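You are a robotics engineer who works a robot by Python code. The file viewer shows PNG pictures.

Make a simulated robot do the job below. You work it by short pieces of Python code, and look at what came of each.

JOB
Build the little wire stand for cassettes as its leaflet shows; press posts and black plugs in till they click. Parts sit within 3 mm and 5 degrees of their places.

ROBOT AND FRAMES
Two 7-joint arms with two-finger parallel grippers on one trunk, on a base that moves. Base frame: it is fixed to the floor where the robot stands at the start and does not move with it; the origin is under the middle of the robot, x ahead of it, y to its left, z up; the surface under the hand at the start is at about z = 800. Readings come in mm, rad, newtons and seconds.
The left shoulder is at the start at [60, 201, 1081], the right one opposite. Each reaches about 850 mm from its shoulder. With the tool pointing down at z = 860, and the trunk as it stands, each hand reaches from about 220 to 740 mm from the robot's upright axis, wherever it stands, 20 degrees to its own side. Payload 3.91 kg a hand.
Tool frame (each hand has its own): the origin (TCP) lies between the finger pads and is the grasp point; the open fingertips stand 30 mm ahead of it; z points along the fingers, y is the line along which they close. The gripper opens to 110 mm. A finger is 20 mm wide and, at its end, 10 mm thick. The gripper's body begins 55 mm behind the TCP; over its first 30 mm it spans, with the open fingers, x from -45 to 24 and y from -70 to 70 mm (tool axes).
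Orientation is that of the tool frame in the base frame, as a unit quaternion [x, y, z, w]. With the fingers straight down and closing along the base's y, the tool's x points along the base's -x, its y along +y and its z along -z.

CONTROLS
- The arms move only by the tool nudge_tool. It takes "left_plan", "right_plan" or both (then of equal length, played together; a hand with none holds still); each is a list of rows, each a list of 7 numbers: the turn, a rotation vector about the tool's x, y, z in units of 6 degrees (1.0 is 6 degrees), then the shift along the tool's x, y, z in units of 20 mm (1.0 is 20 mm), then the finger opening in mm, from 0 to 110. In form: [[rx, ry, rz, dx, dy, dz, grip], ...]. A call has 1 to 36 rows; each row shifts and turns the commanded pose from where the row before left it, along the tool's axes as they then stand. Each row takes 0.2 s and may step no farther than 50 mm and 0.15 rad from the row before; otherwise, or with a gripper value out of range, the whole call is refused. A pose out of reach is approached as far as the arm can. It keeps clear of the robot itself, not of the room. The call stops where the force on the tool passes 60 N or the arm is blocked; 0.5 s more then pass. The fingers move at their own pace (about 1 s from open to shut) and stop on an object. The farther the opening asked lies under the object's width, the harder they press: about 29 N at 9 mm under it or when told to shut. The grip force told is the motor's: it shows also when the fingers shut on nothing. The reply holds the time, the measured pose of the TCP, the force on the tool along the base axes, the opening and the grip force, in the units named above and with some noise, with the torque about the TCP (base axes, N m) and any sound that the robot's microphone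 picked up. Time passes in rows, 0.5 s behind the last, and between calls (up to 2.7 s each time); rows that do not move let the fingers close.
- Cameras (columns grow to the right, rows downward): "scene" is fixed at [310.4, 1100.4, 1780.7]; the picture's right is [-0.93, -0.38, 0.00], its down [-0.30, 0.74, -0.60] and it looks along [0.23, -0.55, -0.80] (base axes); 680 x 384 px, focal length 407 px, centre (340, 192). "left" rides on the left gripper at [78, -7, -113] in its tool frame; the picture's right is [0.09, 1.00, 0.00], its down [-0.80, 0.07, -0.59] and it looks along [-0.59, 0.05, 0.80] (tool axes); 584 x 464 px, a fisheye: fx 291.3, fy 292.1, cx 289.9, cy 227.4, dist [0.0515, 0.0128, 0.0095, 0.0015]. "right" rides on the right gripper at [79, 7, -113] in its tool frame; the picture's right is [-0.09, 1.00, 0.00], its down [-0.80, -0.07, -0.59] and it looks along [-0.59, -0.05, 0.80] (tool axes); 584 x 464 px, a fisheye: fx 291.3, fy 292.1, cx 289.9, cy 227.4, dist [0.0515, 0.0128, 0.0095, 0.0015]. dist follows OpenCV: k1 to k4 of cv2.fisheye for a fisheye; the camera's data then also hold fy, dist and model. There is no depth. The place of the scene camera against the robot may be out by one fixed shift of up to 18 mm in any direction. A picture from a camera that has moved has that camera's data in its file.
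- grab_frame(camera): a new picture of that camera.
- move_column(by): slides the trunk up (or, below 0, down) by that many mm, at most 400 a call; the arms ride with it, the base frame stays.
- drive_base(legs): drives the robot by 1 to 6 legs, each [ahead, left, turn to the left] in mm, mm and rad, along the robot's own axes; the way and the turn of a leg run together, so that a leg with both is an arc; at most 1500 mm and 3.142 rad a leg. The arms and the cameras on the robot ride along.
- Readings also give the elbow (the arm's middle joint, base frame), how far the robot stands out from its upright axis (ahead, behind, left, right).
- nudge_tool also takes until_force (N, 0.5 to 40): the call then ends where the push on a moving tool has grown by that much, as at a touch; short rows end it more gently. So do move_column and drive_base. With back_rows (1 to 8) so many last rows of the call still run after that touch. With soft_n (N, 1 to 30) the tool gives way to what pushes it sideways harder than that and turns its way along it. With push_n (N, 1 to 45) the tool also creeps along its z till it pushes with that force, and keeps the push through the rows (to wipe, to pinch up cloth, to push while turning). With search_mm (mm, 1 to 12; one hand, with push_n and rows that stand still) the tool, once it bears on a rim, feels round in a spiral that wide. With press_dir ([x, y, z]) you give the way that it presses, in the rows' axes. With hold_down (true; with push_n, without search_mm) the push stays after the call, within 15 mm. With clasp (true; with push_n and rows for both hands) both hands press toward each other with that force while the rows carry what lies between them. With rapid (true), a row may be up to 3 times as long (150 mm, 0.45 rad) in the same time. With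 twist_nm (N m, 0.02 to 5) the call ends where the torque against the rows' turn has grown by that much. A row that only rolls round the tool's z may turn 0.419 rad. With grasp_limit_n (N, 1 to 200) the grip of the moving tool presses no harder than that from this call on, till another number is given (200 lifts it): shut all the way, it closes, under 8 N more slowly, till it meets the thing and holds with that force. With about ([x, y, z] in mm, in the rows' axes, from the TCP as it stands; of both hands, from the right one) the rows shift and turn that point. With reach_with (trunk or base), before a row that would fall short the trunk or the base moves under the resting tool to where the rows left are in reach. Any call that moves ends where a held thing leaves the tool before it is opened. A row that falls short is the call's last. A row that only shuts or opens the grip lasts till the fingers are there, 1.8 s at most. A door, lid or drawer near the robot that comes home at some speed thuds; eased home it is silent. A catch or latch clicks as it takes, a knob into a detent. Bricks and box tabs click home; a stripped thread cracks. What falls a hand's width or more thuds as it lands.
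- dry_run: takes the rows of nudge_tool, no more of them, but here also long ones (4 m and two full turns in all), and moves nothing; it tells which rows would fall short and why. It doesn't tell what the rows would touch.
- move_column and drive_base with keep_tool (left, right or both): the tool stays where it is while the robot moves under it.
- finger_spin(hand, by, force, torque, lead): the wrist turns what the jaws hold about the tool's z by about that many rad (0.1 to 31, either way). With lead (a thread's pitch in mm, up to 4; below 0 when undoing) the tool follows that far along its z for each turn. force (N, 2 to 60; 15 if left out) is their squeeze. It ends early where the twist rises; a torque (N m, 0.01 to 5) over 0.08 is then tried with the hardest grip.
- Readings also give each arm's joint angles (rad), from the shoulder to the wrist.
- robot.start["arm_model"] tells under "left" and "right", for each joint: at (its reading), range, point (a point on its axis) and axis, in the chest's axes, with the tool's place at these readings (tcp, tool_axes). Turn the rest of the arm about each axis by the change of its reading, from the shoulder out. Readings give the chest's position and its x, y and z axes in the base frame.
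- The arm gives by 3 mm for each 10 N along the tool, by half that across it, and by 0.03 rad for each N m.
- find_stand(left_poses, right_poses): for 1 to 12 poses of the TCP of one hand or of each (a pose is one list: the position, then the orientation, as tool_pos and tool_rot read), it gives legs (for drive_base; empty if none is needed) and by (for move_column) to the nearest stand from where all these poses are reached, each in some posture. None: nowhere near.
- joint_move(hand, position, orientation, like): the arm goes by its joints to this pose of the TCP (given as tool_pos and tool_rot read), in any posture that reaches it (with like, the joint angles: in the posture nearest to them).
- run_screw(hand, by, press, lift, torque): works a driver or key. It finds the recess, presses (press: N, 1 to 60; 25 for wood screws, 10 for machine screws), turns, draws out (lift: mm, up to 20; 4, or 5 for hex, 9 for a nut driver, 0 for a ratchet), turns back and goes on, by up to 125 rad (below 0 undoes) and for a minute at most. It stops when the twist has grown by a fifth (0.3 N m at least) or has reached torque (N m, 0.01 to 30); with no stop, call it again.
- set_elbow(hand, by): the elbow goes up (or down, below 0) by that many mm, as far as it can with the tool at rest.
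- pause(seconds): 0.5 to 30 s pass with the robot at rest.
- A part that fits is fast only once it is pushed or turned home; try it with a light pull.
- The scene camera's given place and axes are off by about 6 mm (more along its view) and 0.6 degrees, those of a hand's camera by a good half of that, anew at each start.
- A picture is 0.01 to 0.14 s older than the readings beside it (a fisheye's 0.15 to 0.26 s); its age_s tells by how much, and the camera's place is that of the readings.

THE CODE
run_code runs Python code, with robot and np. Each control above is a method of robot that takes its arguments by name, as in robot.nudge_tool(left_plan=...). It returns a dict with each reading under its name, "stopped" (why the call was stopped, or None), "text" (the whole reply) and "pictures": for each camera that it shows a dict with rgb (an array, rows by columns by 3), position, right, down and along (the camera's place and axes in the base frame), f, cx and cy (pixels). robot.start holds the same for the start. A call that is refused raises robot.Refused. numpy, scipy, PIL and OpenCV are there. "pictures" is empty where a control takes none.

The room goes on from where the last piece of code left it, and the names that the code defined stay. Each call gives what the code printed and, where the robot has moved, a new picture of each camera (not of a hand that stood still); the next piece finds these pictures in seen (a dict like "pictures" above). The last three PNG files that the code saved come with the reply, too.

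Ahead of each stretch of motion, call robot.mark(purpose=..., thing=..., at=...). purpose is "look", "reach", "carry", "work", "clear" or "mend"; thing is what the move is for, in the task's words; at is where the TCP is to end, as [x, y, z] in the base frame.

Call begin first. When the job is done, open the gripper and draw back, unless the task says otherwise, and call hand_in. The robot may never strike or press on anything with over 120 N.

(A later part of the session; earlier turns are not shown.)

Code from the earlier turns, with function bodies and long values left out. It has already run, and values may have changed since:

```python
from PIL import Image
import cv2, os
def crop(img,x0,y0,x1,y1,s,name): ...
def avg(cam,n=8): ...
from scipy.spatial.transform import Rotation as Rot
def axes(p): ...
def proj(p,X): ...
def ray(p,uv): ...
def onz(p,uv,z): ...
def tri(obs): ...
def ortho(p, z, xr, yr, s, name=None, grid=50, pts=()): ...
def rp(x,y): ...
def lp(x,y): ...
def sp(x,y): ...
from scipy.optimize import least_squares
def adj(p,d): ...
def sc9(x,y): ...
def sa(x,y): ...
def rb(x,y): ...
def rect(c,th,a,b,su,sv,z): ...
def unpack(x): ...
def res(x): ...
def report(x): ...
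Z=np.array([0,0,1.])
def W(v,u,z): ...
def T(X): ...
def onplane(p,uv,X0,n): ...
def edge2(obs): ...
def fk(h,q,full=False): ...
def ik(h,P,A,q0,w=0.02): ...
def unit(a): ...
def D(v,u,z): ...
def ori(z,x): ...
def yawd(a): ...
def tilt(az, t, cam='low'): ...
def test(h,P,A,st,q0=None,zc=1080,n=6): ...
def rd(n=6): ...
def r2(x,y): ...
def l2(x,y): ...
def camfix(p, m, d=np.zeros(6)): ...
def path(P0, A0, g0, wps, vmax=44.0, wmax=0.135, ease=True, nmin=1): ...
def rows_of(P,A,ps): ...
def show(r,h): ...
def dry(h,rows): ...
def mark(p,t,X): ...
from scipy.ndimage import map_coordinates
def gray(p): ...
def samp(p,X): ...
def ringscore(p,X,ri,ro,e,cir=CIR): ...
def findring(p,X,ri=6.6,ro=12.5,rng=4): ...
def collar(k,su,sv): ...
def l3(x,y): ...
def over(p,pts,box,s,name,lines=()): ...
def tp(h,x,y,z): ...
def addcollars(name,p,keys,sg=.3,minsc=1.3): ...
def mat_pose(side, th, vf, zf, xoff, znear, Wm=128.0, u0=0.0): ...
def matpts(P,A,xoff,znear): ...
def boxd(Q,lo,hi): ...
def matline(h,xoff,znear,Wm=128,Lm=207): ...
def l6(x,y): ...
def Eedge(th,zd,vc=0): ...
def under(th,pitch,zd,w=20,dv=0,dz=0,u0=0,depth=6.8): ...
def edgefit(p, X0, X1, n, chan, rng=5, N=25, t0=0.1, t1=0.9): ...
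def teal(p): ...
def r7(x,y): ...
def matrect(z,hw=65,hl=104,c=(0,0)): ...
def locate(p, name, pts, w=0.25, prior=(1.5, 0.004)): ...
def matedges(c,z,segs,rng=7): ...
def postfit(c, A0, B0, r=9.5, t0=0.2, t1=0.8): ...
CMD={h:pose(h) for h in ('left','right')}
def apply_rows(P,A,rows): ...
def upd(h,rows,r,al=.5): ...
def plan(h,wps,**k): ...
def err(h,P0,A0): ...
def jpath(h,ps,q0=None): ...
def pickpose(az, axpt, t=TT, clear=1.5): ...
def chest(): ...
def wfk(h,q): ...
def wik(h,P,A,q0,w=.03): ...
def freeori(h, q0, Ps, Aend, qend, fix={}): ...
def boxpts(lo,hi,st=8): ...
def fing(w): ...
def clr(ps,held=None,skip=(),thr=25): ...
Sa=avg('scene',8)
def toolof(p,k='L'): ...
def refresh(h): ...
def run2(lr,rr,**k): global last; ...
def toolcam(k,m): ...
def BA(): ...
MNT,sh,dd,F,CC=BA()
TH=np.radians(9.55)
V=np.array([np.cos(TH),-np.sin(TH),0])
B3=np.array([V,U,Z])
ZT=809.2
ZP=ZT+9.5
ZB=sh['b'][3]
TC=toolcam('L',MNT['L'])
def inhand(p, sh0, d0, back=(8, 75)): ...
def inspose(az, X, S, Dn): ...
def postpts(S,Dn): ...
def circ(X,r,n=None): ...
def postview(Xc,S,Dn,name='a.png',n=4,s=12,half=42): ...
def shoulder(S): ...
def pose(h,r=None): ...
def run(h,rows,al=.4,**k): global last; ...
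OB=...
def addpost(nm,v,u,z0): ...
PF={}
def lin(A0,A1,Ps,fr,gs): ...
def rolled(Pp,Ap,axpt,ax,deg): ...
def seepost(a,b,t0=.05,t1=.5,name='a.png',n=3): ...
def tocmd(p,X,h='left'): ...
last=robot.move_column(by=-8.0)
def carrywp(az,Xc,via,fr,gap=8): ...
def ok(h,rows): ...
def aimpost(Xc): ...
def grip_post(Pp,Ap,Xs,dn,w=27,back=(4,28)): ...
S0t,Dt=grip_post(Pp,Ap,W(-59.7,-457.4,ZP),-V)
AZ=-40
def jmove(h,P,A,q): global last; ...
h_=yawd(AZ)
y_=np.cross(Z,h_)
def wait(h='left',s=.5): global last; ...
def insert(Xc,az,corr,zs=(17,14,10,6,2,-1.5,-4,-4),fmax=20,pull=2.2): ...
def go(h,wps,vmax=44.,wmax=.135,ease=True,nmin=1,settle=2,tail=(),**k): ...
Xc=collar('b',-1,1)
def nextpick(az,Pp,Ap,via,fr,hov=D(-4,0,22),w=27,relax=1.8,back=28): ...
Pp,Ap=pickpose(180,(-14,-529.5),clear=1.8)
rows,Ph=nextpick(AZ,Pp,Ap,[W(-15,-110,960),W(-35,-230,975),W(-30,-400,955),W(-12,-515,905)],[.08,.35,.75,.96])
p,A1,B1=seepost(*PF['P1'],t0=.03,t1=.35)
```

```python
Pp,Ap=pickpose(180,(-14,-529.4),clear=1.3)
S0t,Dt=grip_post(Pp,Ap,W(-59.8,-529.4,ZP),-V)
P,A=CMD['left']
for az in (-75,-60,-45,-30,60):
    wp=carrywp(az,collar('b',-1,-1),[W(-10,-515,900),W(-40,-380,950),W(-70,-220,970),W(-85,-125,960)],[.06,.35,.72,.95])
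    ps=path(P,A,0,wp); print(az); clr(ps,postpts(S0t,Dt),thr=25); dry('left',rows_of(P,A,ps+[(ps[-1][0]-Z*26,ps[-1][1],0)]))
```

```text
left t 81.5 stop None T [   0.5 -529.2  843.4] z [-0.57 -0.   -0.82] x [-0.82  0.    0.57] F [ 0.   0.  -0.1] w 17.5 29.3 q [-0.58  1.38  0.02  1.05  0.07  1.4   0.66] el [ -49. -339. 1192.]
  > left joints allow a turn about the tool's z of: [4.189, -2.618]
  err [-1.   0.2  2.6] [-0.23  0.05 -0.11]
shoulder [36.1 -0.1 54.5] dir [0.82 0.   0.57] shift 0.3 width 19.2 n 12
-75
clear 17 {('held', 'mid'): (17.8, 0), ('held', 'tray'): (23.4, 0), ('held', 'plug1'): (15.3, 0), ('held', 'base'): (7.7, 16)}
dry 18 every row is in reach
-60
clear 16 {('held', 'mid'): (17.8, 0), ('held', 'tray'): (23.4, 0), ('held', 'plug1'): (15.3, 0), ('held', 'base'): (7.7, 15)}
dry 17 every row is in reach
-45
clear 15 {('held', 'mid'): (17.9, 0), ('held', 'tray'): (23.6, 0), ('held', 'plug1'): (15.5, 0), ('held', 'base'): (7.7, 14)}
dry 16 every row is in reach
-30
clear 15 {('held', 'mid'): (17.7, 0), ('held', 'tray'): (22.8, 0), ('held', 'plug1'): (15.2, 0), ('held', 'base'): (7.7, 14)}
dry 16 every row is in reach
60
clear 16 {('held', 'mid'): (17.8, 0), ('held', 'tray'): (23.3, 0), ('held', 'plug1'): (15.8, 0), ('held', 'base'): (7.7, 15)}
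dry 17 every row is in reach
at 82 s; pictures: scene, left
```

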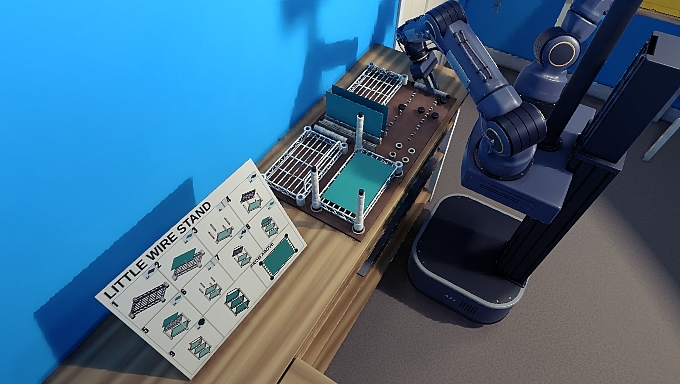

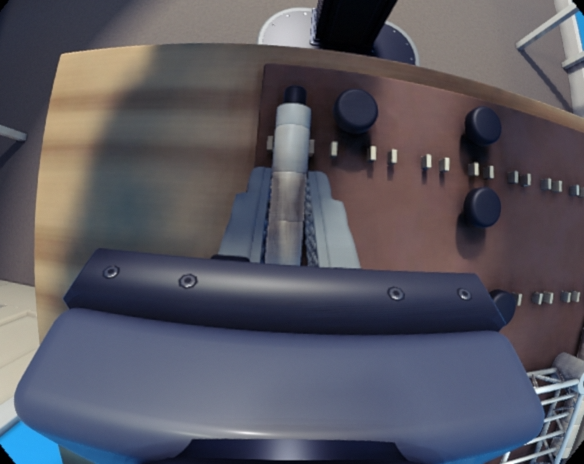

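```python
P,A=pose('left'); S0t,Dt=inhand(avg('left',3),A.T@(W(-59.8,-529.4,ZP)-P),A.T@-V,back=(4,28))
AZ=-55; Xc=collar('b',-1,-1); h_=yawd(AZ); y_=np.cross(Z,h_)
wp=carrywp(AZ,Xc,[W(-10,-515,900),W(-40,-380,950),W(-70,-220,970),W(-85,-125,960)],[.06,.35,.72,.95])
mark('carry','post',wp[-1][0]-Z*22)
go('left',wp)
Xn,d=aimpost(Xc); print('lateral',d@y_,'along',d@h_)
```

```text
shoulder [36.  -0.1 55.4] dir [0.82 0.   0.57] shift 1.0 width 19.4 n 12
left t 86.0 stop None T [-82.4 -99.3 935. ] z [ 0.47 -0.67 -0.57] x [-0.33  0.47 -0.82] F [0.1 0.2 0.1] w 17.5 29.1 q [ 0.83  0.3  -0.16  2.28  0.95  0.96 -2.78] el [-262.   -9. 1349.]
  > left joints allow a turn about the tool's z of: [0.175, -5.934]
  err [1.7 0.4 1.6] [-0.04 -0.14 -0.15]
shoulder [ -67.3 -119.6  874.2] tip [ -67.3 -119.6  860.2] axis [ 0. -0. -1.]
shoulder [36.1 -0.3 55.4] dir [ 0.82 -0.02  0.57] shift 0.1 width 19.4 n 13
collar seen [ -66.6 -122.2  850.2] 1.36 collar - post [  0.9  -2.6 -23.9]
lateral -0.7618770968218777 along 2.5924396708756086
at 86 s; pictures: scene, left, a.png
```

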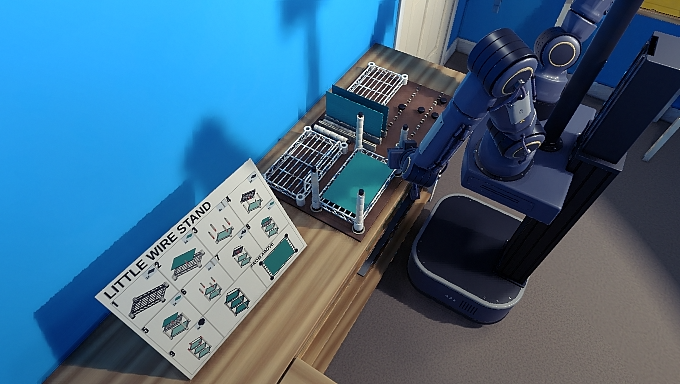

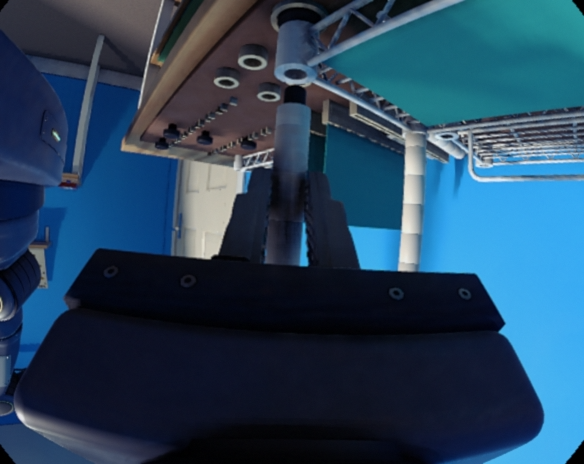

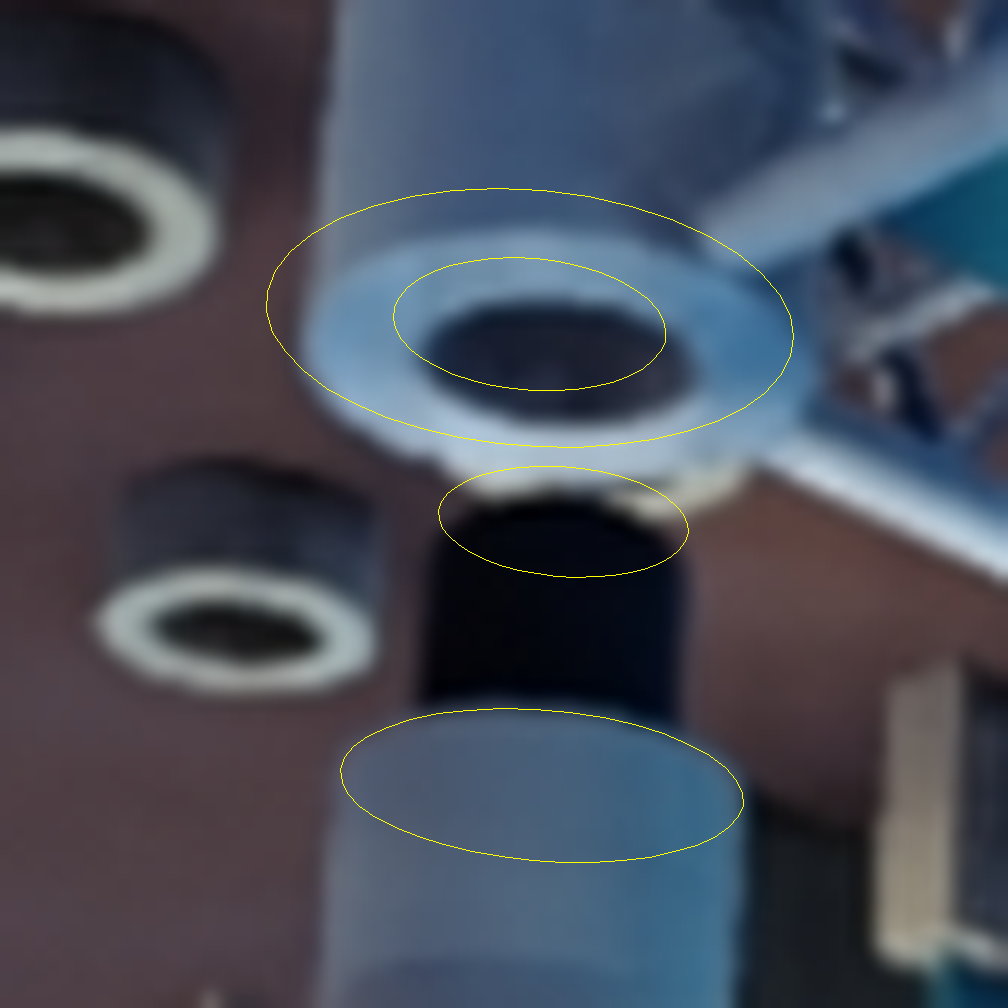

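```python
r=insert(Xc+Z*.4,AZ,-.8*y_-.2*h_)
Le,c=postview(Xc,S0t,Dt,s=8)
```

```text
left t 88.4 stop None T [-82.9 -98.5 913.5] z [ 0.47 -0.67 -0.57] x [-0.33  0.47 -0.82] F [ 1.6  0.1 -4.3] w 17.5 29.0 q [ 0.86  0.38 -0.16  2.27  0.98  0.94 -2.85] el [-246.    9. 1336.]
  > left joints allow a turn about the tool's z of: [0.175, -6.109]
  > heard: snap
shoulder - collar [1.06 1.08 1.7 ]
shoulder [ -68.5 -119.   852.4] tip [ -68.5 -119.1  838.4] axis [-0. -0. -1.]
at 88 s; pictures: scene, left, a.png
```

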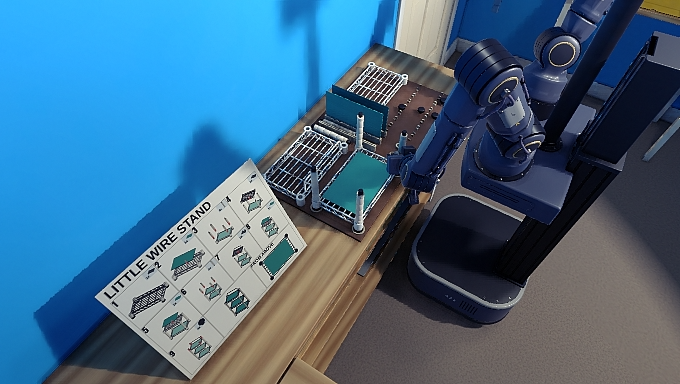

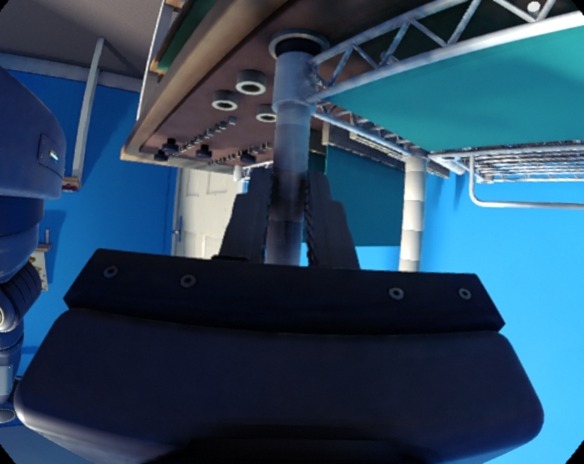

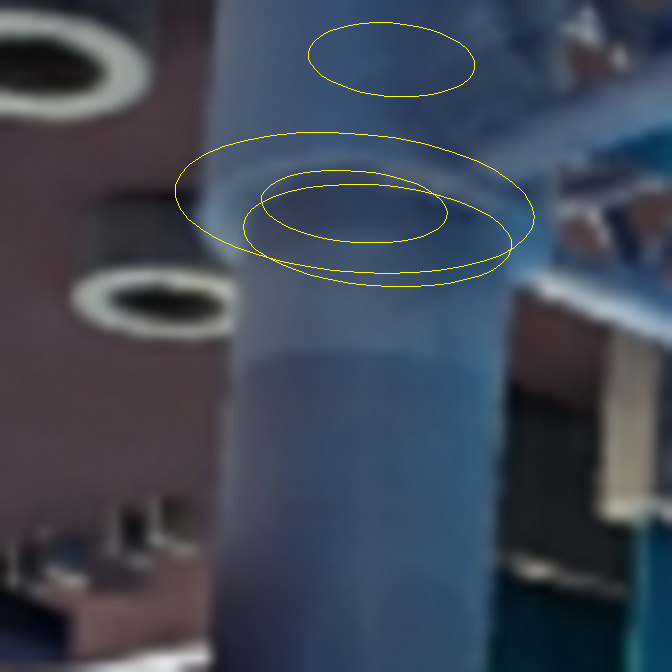

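```python
addpost('NR',-70,-120,ZB)
cm=T(np.r_[sh['m'][:2],sh['m'][3]]); ym=np.degrees(TH-sh['m'][2]); print(cm,ym)
Ap=tilt(-90+ym,0); Pp=W(cm[0],cm[1]+15,848)
P,A=CMD['left']; P1_=P-Z*1.8; Ph=Pp+Z*28
wp=[(P1_-yawd(AZ)*30+Z*10,A,36)]+lin(A,Ap,[W(-100,-85,1010),W(-30,-190,1065),W(110,-340,1020),W(172,-386,930),Ph],[.15,.5,.88,1,1],[40,42,42,42,42])
ps=path(P1_,A,34,wp); clr(ps+[(Pp,Ap,42)],thr=30)
rows=rows_of(P,A,[(P1_,A,0),(P1_,A,34)]+ps+[(Ph,Ap,42)]*2); ok('left',rows+rows_of(Ph,Ap,[(Pp,Ap,42)]))
```

```text
[ 178.2  -404.86  837.74] -0.031875695840779567
clear 17 {('fing', 'NR'): (12.6, 2), ('fing', 'mid'): (0.0, 16), ('fing', 'tray'): (8.8, 16)}
at 88 s; pictures: scene
```

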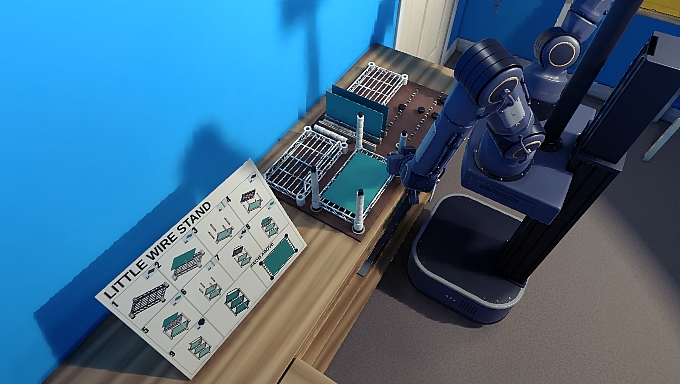

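```python
mark('clear','post',CMD['left'][0]); run('left',rows[:2],al=0)
mark('reach','wire shelf',Pp); run('left',rows[2:]); err('left',Ph,Ap)
def shelfwires(Xc,yaw=0,Rm=None):
    Rm=Rot.from_euler('z',yaw,degrees=True).as_matrix() if Rm is None else Rm
    L=[[Xc+Rm@D(v,u,-7.7) for u in np.linspace(-118,118,20)] for v in range(-54,55,18)]
    L+=[[Xc+Rm@D(v,u,-11) for v in np.linspace(-68,68,14)] for u in (-60,0,60)]
    return L
Lh=avg('left',4); c=camfix(Lh,MNT['L']); w=last['left_width']/2
feet=[tp('left',x,y,876-830-0) for x in (-10,10) for y in (-w-11,-w-1,w+1,w+11)]
over(c,feet,(130,0,450,270),4,'a.png',shelfwires(W(*cm)))
```

```text
left t 89.3 stop None T [-82.6 -99.2 913.6] z [ 0.47 -0.67 -0.57] x [-0.33  0.47 -0.82] F [-1.  -1.1 -0.1] w 33.5 0.1 q [ 0.86  0.38 -0.16  2.27  0.99  0.94 -2.85] el [-246.   11. 1333.]
  > left joints allow a turn about the tool's z of: [0.175, -6.109]
left t 93.7 stop None T [ 178.2 -390.6  875.5] z [ 0.  0. -1.] x [-0.  1.  0.] F [ 0.1  0.1 -0.5] w 41.6 0.1 q [-0.21  1.14  0.28  1.17 -0.67  1.08 -0.82] el [ -28. -202. 1229.]
  > left joints allow a turn about the tool's z of: [2.269, -4.538]
  err [-0.  -0.7 -0.5] [ 0.01 -0.11  0.16]
at 94 s; pictures: scene, left, a.png
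```

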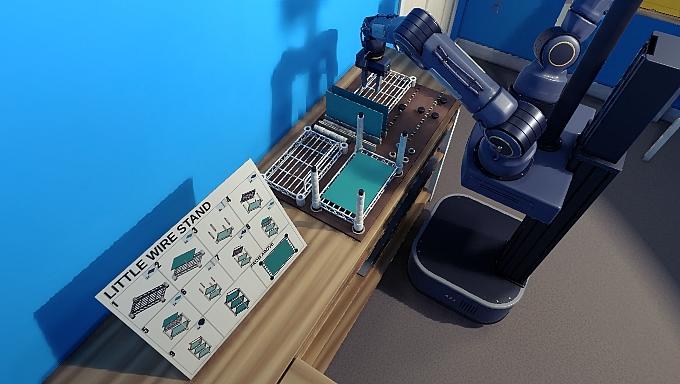

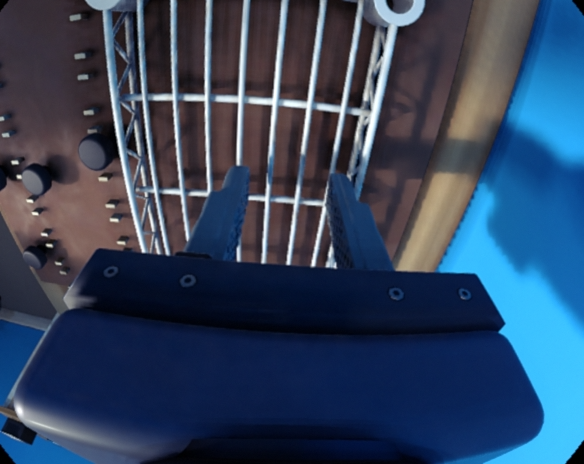

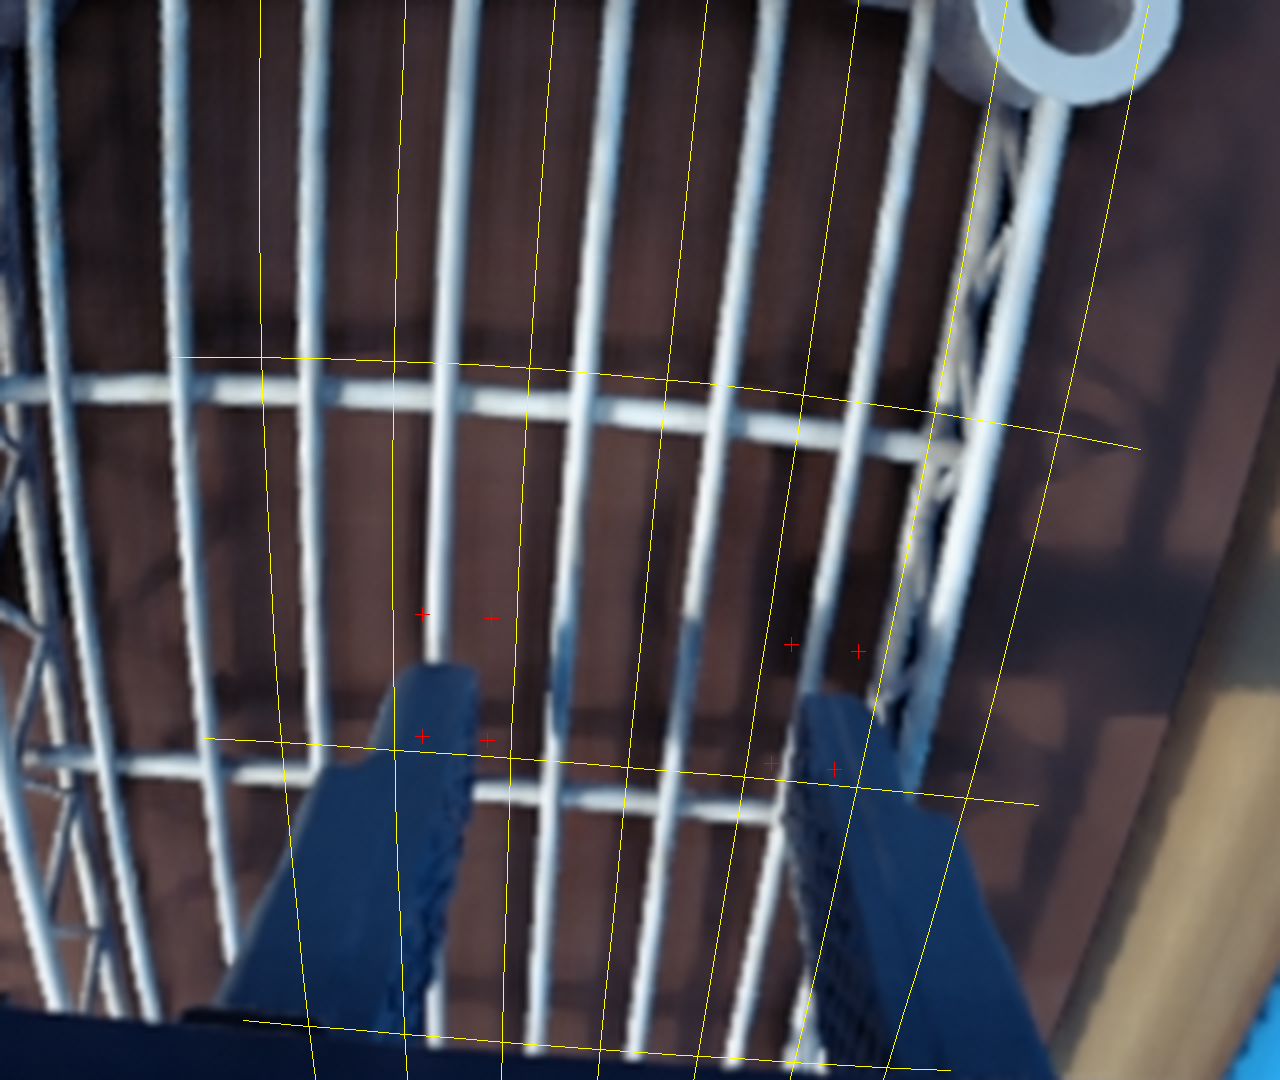

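```python
Sn=avg('scene',8)
a=Image.fromarray(Sa['rgb'][50:250,250:470]).resize((770,700),Image.LANCZOS); b=Image.fromarray(Sn['rgb'][50:250,250:470]).resize((770,700),Image.LANCZOS)
Image.fromarray(np.hstack([np.array(a),np.array(b)])).save('a.png')
over(camfix(p,MNT['L']),[collar('m',1,-1),collar('m',1,-1)+D(-29,-3,0)],(484,280,584,464),5,'b.png')
Rn=avg('right',4); over(camfix(Rn,MNT['R']),[collar('m',a,b) for a in (-1,1) for b in (-1,1)]+[F['plug'+i] for i in '1234'],(400,80,584,290),5,'c.png')
```

```text
at 94 s; pictures: a.png, b.png, c.png
```

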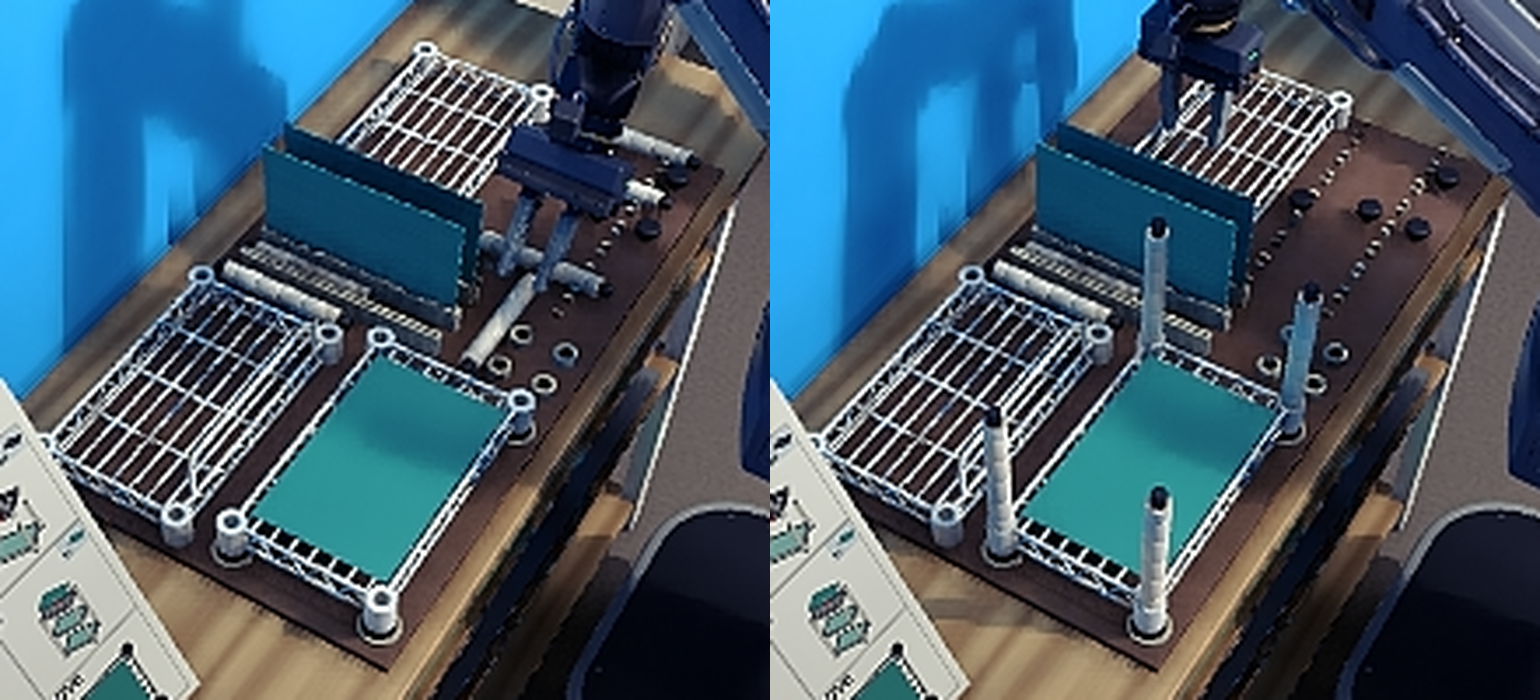

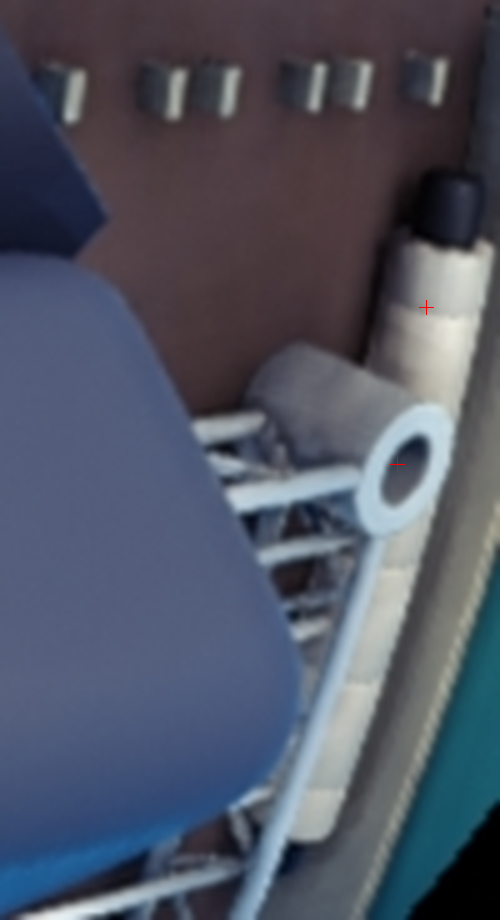

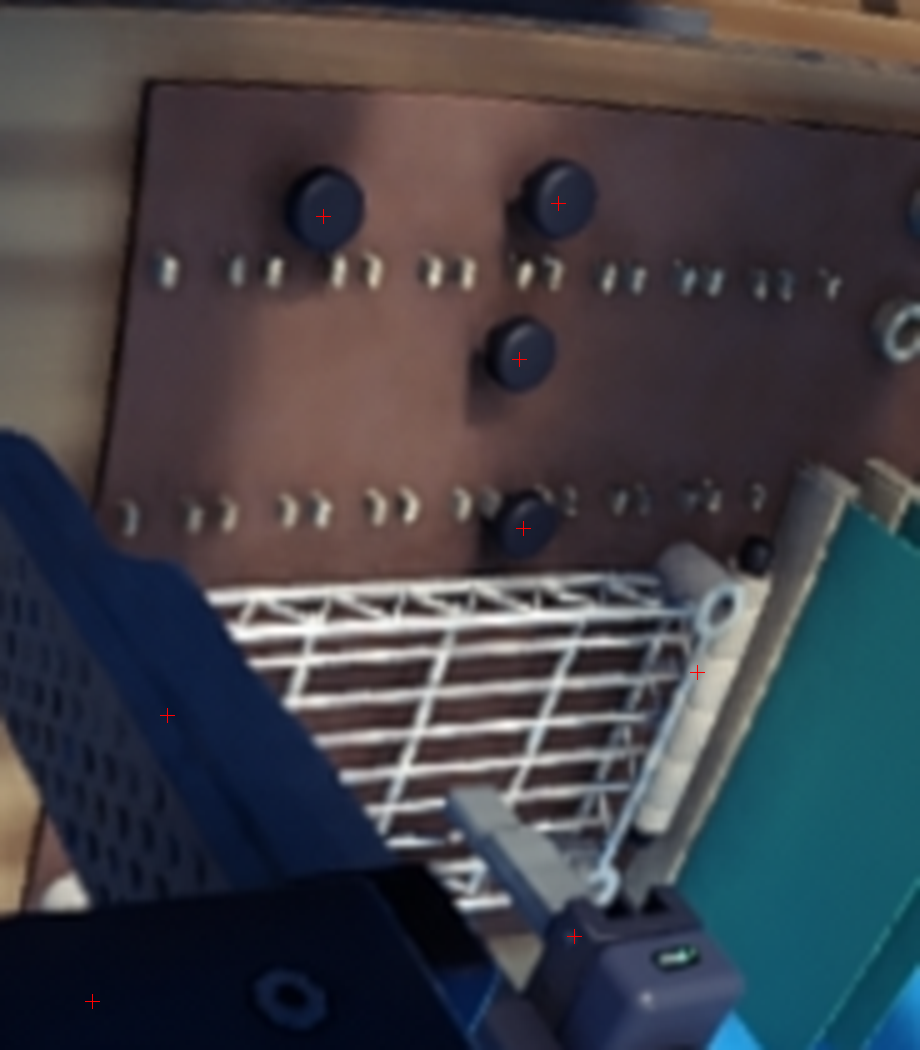

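```python
from scipy.ndimage import gaussian_filter
def fingermask(uv,w):
    m=(uv[:,1]<240)&(uv[:,1]>3)&(uv[:,0]>3)&(uv[:,0]<580)
    for s in (-1,1):
        q=proj(TC,np.array([[x,s*y,z] for x in (-12,12) for y in (w/2-1,w/2+19) for z in (31,-55)],float))
        hull=cv2.convexHull(q.astype(np.float32)); m&=np.array([cv2.pointPolygonTest(hull,(float(a),float(b)),True)<-2 for a,b in uv])
    return m
WLOC=[(np.array([v,u,-7.7]),np.array([1.,0,0])) for v in range(-54,55,18) for u in np.arange(-108,109,8.) if min(abs(u-k) for k in (-60,0,60))>5]+[(np.array([v,u,-11.]),np.array([0,1.,0])) for u in (-60,0,60) for v in np.arange(-45,46,18.)]
WP=np.array([a for a,b in WLOC]); WN=np.array([b for a,b in WLOC])
def fitshelf(c,X0,R0_,w,free=(0,1,5),rng=4.):
    # X0,R0_: shelf frame (origin at collar-top level; columns v,u,z)
    g=gray(c); X,Rm=X0.copy(),R0_.copy()
    for it in range(3):
        Q=X+WP@Rm.T; m=fingermask(proj(c,Q),w); s_=np.arange(-rng,rng+.01,.1); N=(WN@Rm.T)[m]; Q=Q[m]
        uv=proj(c,Q[:,None]+s_[None,:,None]*N[:,None]); f=map_coordinates(g,[uv[...,1],uv[...,0]],order=1)
        lo=np.percentile(f,15,axis=1,keepdims=True); hi=f.max(1,keepdims=True); b=np.clip((f-lo)/(hi-lo+1e-6)-.3,0,.3)
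        off=(b*s_).sum(1)/b.sum(1); good=((hi-lo)[:,0]>25); obs=proj(c,Q+off[:,None]*N)[good]; Pl=WP[m][good]; Nl=WN[m][good]
        def mk(x):
            d=np.zeros(6); d[list(free)]=x; return X+Rm@d[:3],Rm@Rot.from_rotvec(d[3:]).as_matrix()
        def f_(x):
            Xn,Rn_=mk(x); q=Xn+Pl@Rn_.T; a=proj(c,q); t=proj(c,q+np.cross([0,0,1],Nl)@Rn_.T)-a; t/=np.linalg.norm(t,axis=1)[:,None]
            return (a-obs)[:,0]*t[:,1]-(a-obs)[:,1]*t[:,0]
        s=least_squares(f_,np.zeros(len(free)),loss='soft_l1',f_scale=.4,x_scale='jac'); X,Rm=mk(s.x); rng=3.5
    print('shelf',T(X).round(1),'rot',np.degrees(Rot.from_matrix(B3@Rm).as_rotvec()).round(2),'n',good.sum(),'mad',np.median(np.abs(s.fun)).round(2)); return X,Rm
c=camfix(Lh,MNT['L'])
Xm,Rm=fitshelf(c,W(cm[0]-29,cm[1]-3,cm[2]),B3.T,42)
Xm2,Rm2=fitshelf(c,Xm,Rm,42,free=(0,1,2,3,4,5))
over(c,[],(60,0,450,270),3.5,'a.png',shelfwires(Xm,Rm=Rm@B3))
cS=locate(Sn,'S',[collar('t',a,b) for a in (-1,1) for b in (-1,1)])
print(T(findring(cS,Xm+Rm@[-70,-120,0],6.6,12.75)[0]),T(Xm+Rm@[-70,-120,0]))
```

```text
shelf [ 148.3 -409.9  837.7] rot [ 0.    0.   -0.53] n 102 mad 1.0
shelf [ 148.6 -409.2  840.6] rot [-0.21  0.06 -0.6 ] n 100 mad 0.14
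located 3 d [ 0.12 -0.1  -0.04] [ 0.   -0.03  0.  ] res 0.04912203621563549
[  77.23 -530.88  837.74] [  77.25 -529.21  837.74]
at 94 s; pictures: a.png
```

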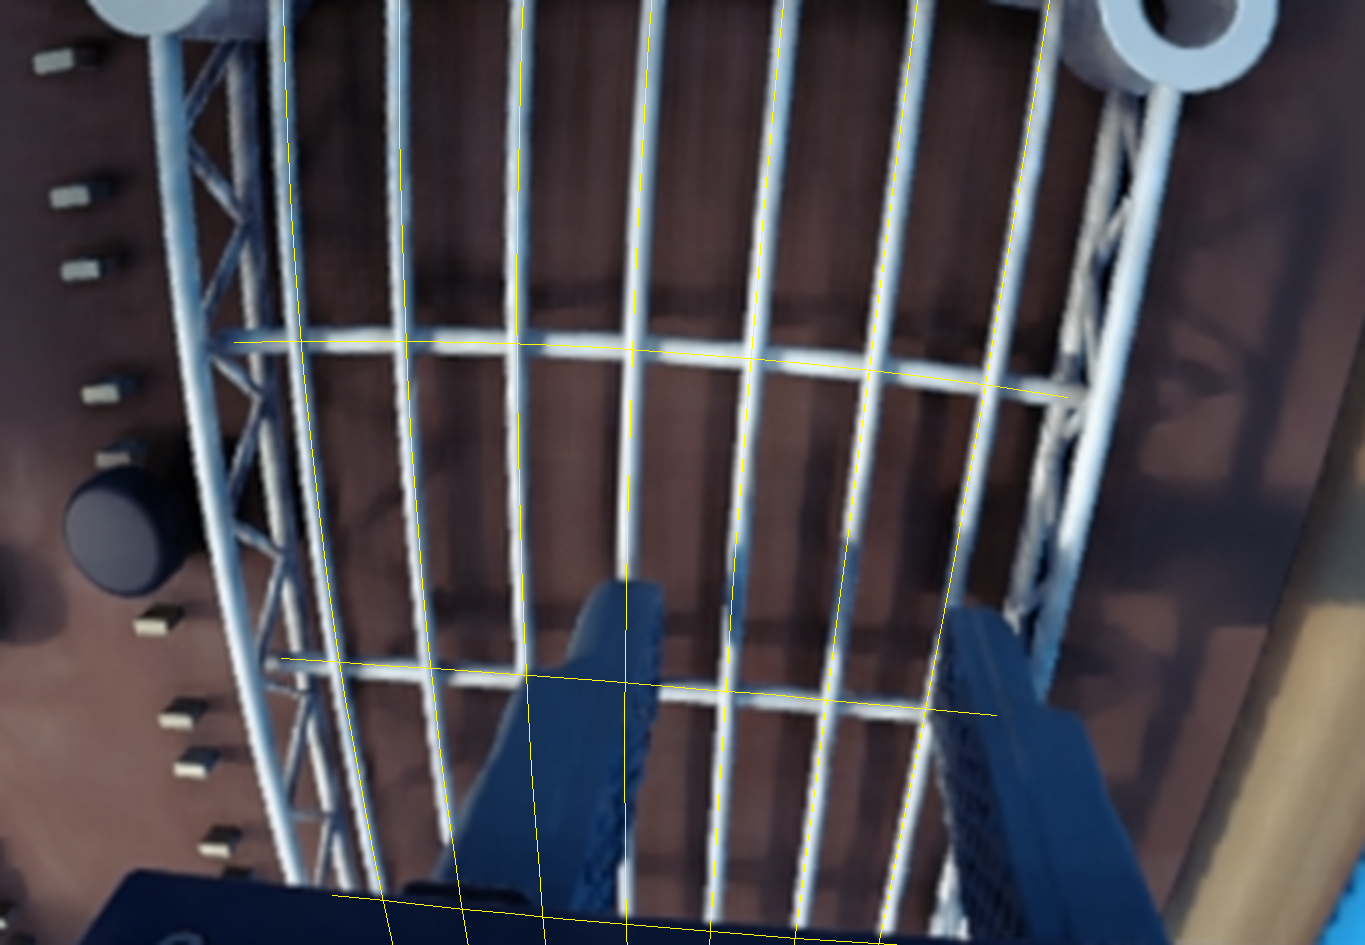

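```python
Xg=tocmd(Lh,Xm2); cm=T(Xg); cm[2]=837.7; ym=-.57
Ap=tilt(-90+ym,0); Pp=W(cm[0],cm[1]+15,849); print(cm)
OB['mid']=([cm[0]-83,cm[1]-133,800],[cm[0]+83,cm[1]+133,838])
mark('reach','wire shelf',Pp)
go('left',[(Pp+D(6,1,25),Ap,42),(Pp+Z*17,Ap,42)],vmax=20)
def shelf_in_tool(Xw,Rw,w,n=3):
    p=avg('left',n); c=camfix(p,MNT['L']); P,A=toolof(p)
    X,R_=fitshelf(c,Xw,Rw,w); X,R_=fitshelf(c,X,R_,w,free=(0,1,2,3,4,5))
    St=A.T@(X-P); Rt=A.T@R_; print('in tool',St.round(1)); print(Rt.round(3)); return St,Rt,p,X,R_
St,Rt,p,X,R_=shelf_in_tool(Xm2,Rm2,42)
```

```text
[ 148.85 -408.83  837.7 ]
left t 95.2 stop None T [ 149.6 -393.9  866.9] z [-0. -0. -1.] x [ 0.01  1.   -0.  ] F [-0.1 -0.6  0.1] w 41.6 0.1 q [-0.22  1.1   0.27  1.3  -0.69  1.01 -0.77] el [ -35. -201. 1236.]
  > left joints allow a turn about the tool's z of: [2.443, -4.712]
  err [ 0.7 -0.   0.9] [-0.06  0.09 -0.18]
shelf [ 149.7 -410.1  840.6] rot [-0.21  0.06 -0.66] n 88 mad 0.14
shelf [ 149.7 -410.2  840.4] rot [-0.14  0.06 -0.66] n 88 mad 0.13
in tool [-16.6  -0.2  26.2]
[[ 0.  1.  0.]
 [ 1. -0.  0.]
 [ 0.  0. -1.]]
at 95 s; pictures: scene, left
```

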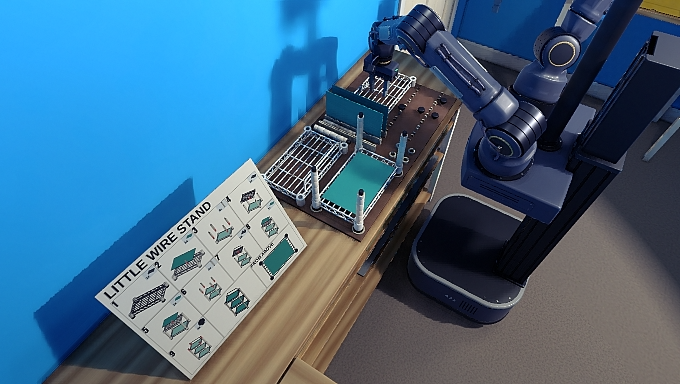

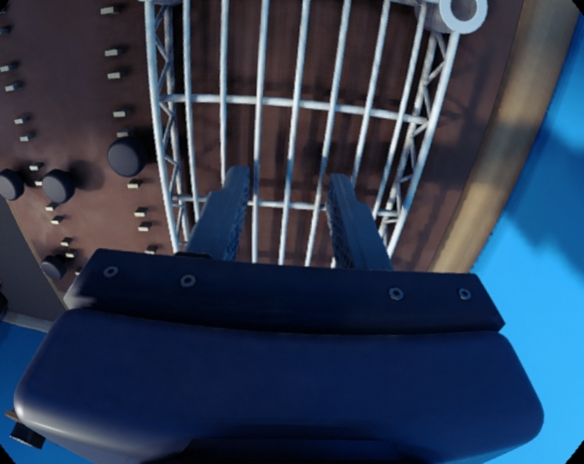

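```python
P,A=CMD['left']; Pp=P+D(0,-1.8,-17.5)
r=run('left',rows_of(P,A,[(P+D(0,-1.8,-3),A,42),(P+D(0,-1.8,-8),A,42),(P+D(0,-1.8,-13),A,42),(Pp,A,42)]),until_force=4)
if not r['stopped']:
    run('left',[[0]*7,[0]*7])
    St,Rt,p,X,R_=shelf_in_tool(X,R_,38)
```

```text
left t 96.3 stop stopped in row 3 (left hand): the force on the tool changed by as much as was asked; the commanded pose now lies on the row's line, as far along as the tool got T [ 149.  -395.2  863.2] z [-0. -0. -1.] x [ 0.01  1.   -0.  ] F [ 0.8  0.8 -0.7] w 41.6 0.0 q [-0.21  1.12  0.29  1.3  -0.71  1.01 -0.75] el [ -31. -198. 1234.]
  > left joints allow a turn about the tool's z of: [2.443, -4.712]
  > stopped in row 3 (left hand): the force on the tool changed by as much as was asked; the commanded pose now lies on the row's line, as far along as the tool got
at 96 s; pictures: scene, left
```

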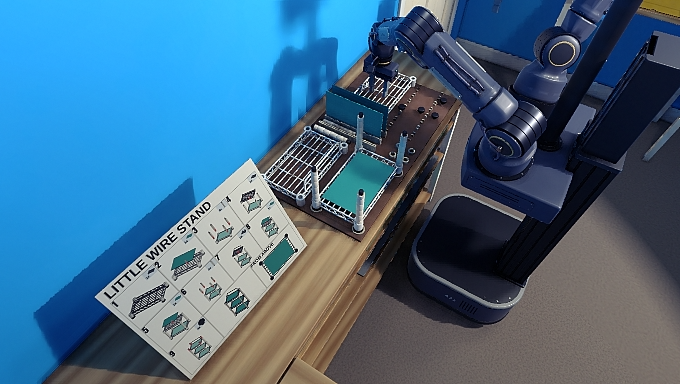

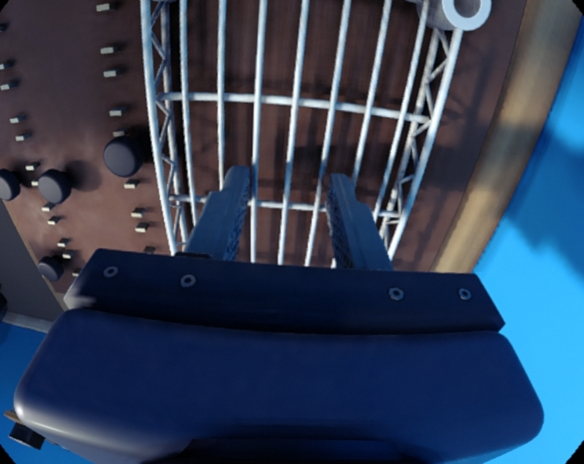

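```python
St,Rt,p,X,R_=shelf_in_tool(X,R_,42,n=6)
c=camfix(p,MNT['L']); P,A=toolof(p); w=last['left_width']/2
over(c,[P+A@np.array([10,y,30]) for y in (-w-10,-w,w,w+10)],(205,130,375,240),8,'a.png',shelfwires(X,Rm=R_@B3))
print(last['left_wrist_torque'])
```

```text
shelf [ 147.7 -410.8  840.4] rot [-0.14  0.06 -0.59] n 88 mad 0.18
shelf [ 147.7 -410.9  840. ] rot [-0.08 -0.09 -0.6 ] n 88 mad 0.14
in tool [-15.1  -0.8  23. ]
[[ 0.  1.  0.]
 [ 1. -0. -0.]
 [-0.  0. -1.]]
[0.02, 0.04, 0.05]
at 96 s; pictures: a.png
```

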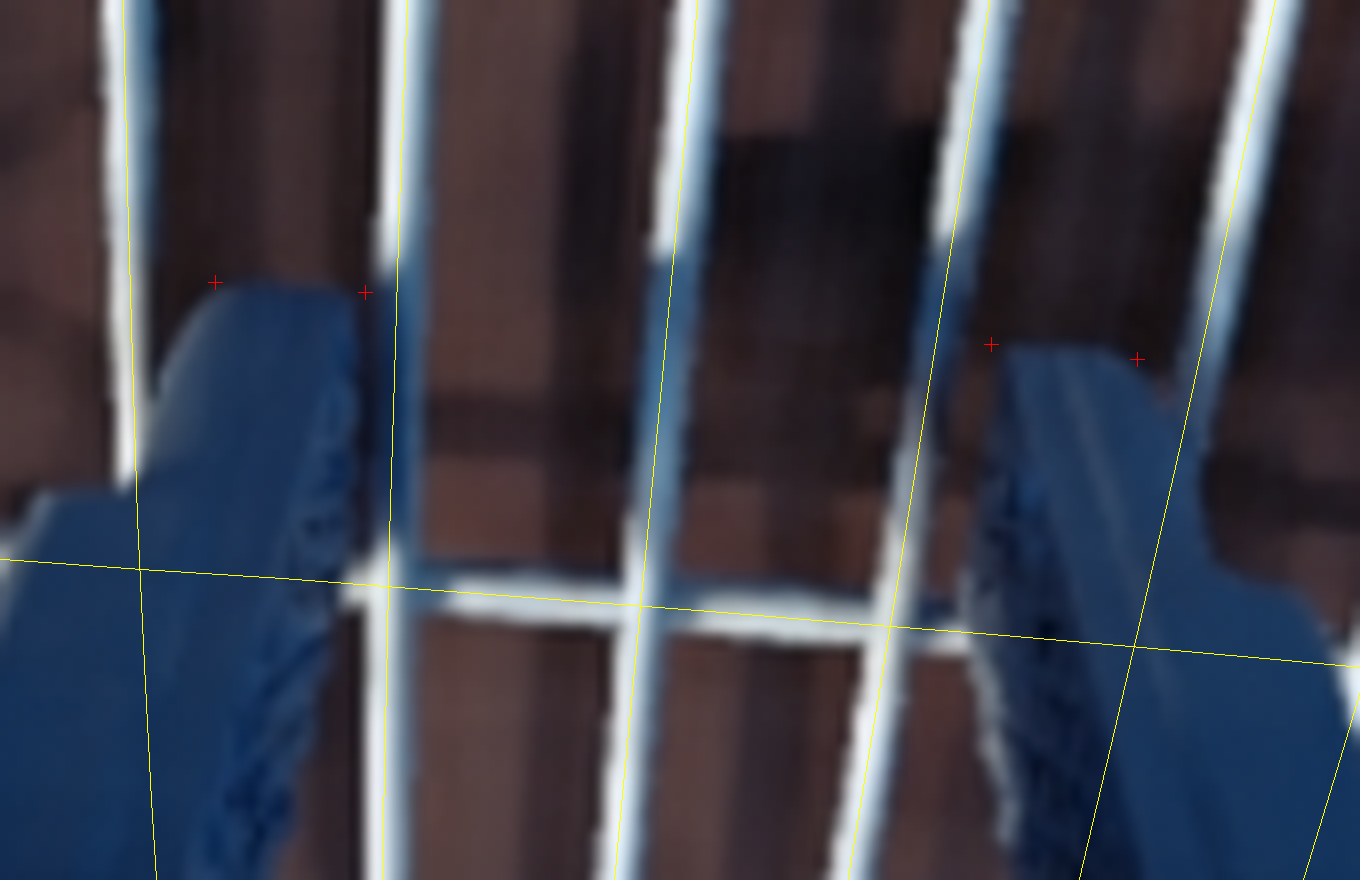

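```python
P,A=CMD['left']; d=-.8*A[:,1]
mark('mend','wire shelf',P+d-Z*14)
run('left',rows_of(P,A,[(P+d+Z*2,A,45.),(P+d+Z*2,A,45.)]))
P,A=CMD['left']
r=run('left',rows_of(P,A,[(P-Z*z,A,45.) for z in (3,6,9,12,15.5)]),until_force=5)
St,Rt,p,X,R_=shelf_in_tool(X,R_,45,n=4)
```

```text
left t 96.8 stop None T [ 148.  -396.1  865.2] z [-0.  0. -1.] x [0.01 1.   0.  ] F [-0.9  0.7  0.5] w 44.9 0.1 q [-0.22  1.12  0.29  1.3  -0.71  1.02 -0.75] el [ -30. -199. 1237.]
  > left joints allow a turn about the tool's z of: [2.443, -4.712]
left t 98.0 stop stopped in row 3 (left hand): the force on the tool changed by as much as was asked; the commanded pose now lies on the row's line, as far along as the tool got T [ 149.1 -394.5  863.6] z [-0.  0. -1.] x [0.01 1.   0.  ] F [-0.4  0.5  0. ] w 44.9 0.1 q [-0.22  1.12  0.29  1.3  -0.71  1.01 -0.75] el [ -32. -201. 1232.]
  > left joints allow a turn about the tool's z of: [2.443, -4.712]
  > stopped in row 3 (left hand): the force on the tool changed by as much as was asked; the commanded pose now lies on the row's line, as far along as the tool got
shelf [ 148.8 -409.7  840. ] rot [-0.08 -0.09 -0.73] n 88 mad 0.32
shelf [ 148.8 -409.5  840.9] rot [-0.29 -0.06 -0.73] n 88 mad 0.14
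in tool [-15.1  -0.   22.8]
[[ 0.    1.    0.01]
 [ 1.   -0.   -0.  ]
 [-0.    0.01 -1.  ]]
at 98 s; pictures: scene, left
```

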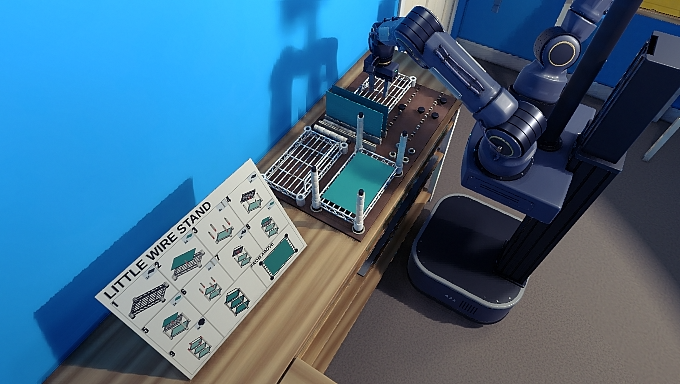

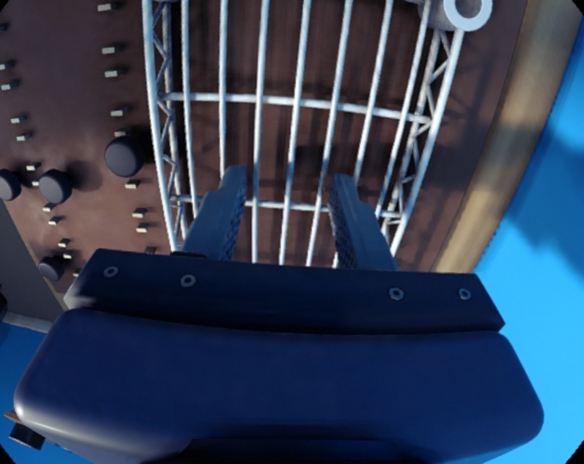

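```python
Xm,Rm=X,Rot.from_euler('z',-.66,degrees=True).as_matrix()@B3.T
Xm=W(148.7,-409.8,839.5)
Xk=Xm+Rm@[-70,-120,0]; print(T(Xk))
Ak=tilt(-135-.66,0); Pk=Xk-Ak[:,0]*3.5; Pk[2]=ZT+4+30
P,A=CMD['left']; Ph=Pk+Z*33
wp=lin(A,Ak,[P+D(-4,-6,18),(P+Ph)/2*[1,1,0]+Z*890,Ph+Z*6,Ph],[.05,.55,1,1],[45,36,31,31])
ps=path(P,A,45,wp); clr(ps+[(Pk,Ak,31)],thr=20,skip=('mid',))
mark('reach','wire shelf',Pk)
go('left',wp,vmax=36)
p=avg('left',4); c=camfix(p,MNT['L']); P,A=toolof(p)
X,R_=fitshelf(c,Xm,Rm,31); X,R_=fitshelf(c,X,R_,31,free=(0,1,2,3,4,5)); print('collar in tool',A.T@(X+R_@[-70,-120,0]-P))
over(c,[],(100,0,480,270),3.5,'a.png',shelfwires(X,Rm=R_@B3)+[circ(X+R_@[-70,-120,0],r_) for r_ in (6.6,12.6)])
```

```text
[  77.32 -528.99  839.5 ]
clear 9 {('fing', 'tray'): (4.0, 8)}
left t 100.5 stop None T [  75.2 -532.1  874.6] z [ 0.  0. -1.] x [0.71 0.7  0.  ] F [ 0.3 -0.  -0.1] w 31.5 0.0 q [-0.43  1.24  0.44  1.25 -0.81  1.1  -1.21] el [ -36. -277. 1220.]
  > left joints allow a turn about the tool's z of: [1.92, -5.061]
  err [ 0.4 -0.6 -1.6] [ 0.   -0.01  0.06]
shelf [ 149.8 -410.1  839.5] rot [ 0.    0.   -0.37] n 45 mad 0.14
shelf [ 149.8 -410.   838.6] rot [-0.61  0.14 -0.32] n 45 mad 0.12
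collar in tool [ 4.2   0.8  34.55]
at 101 s; pictures: scene, left, a.png
```

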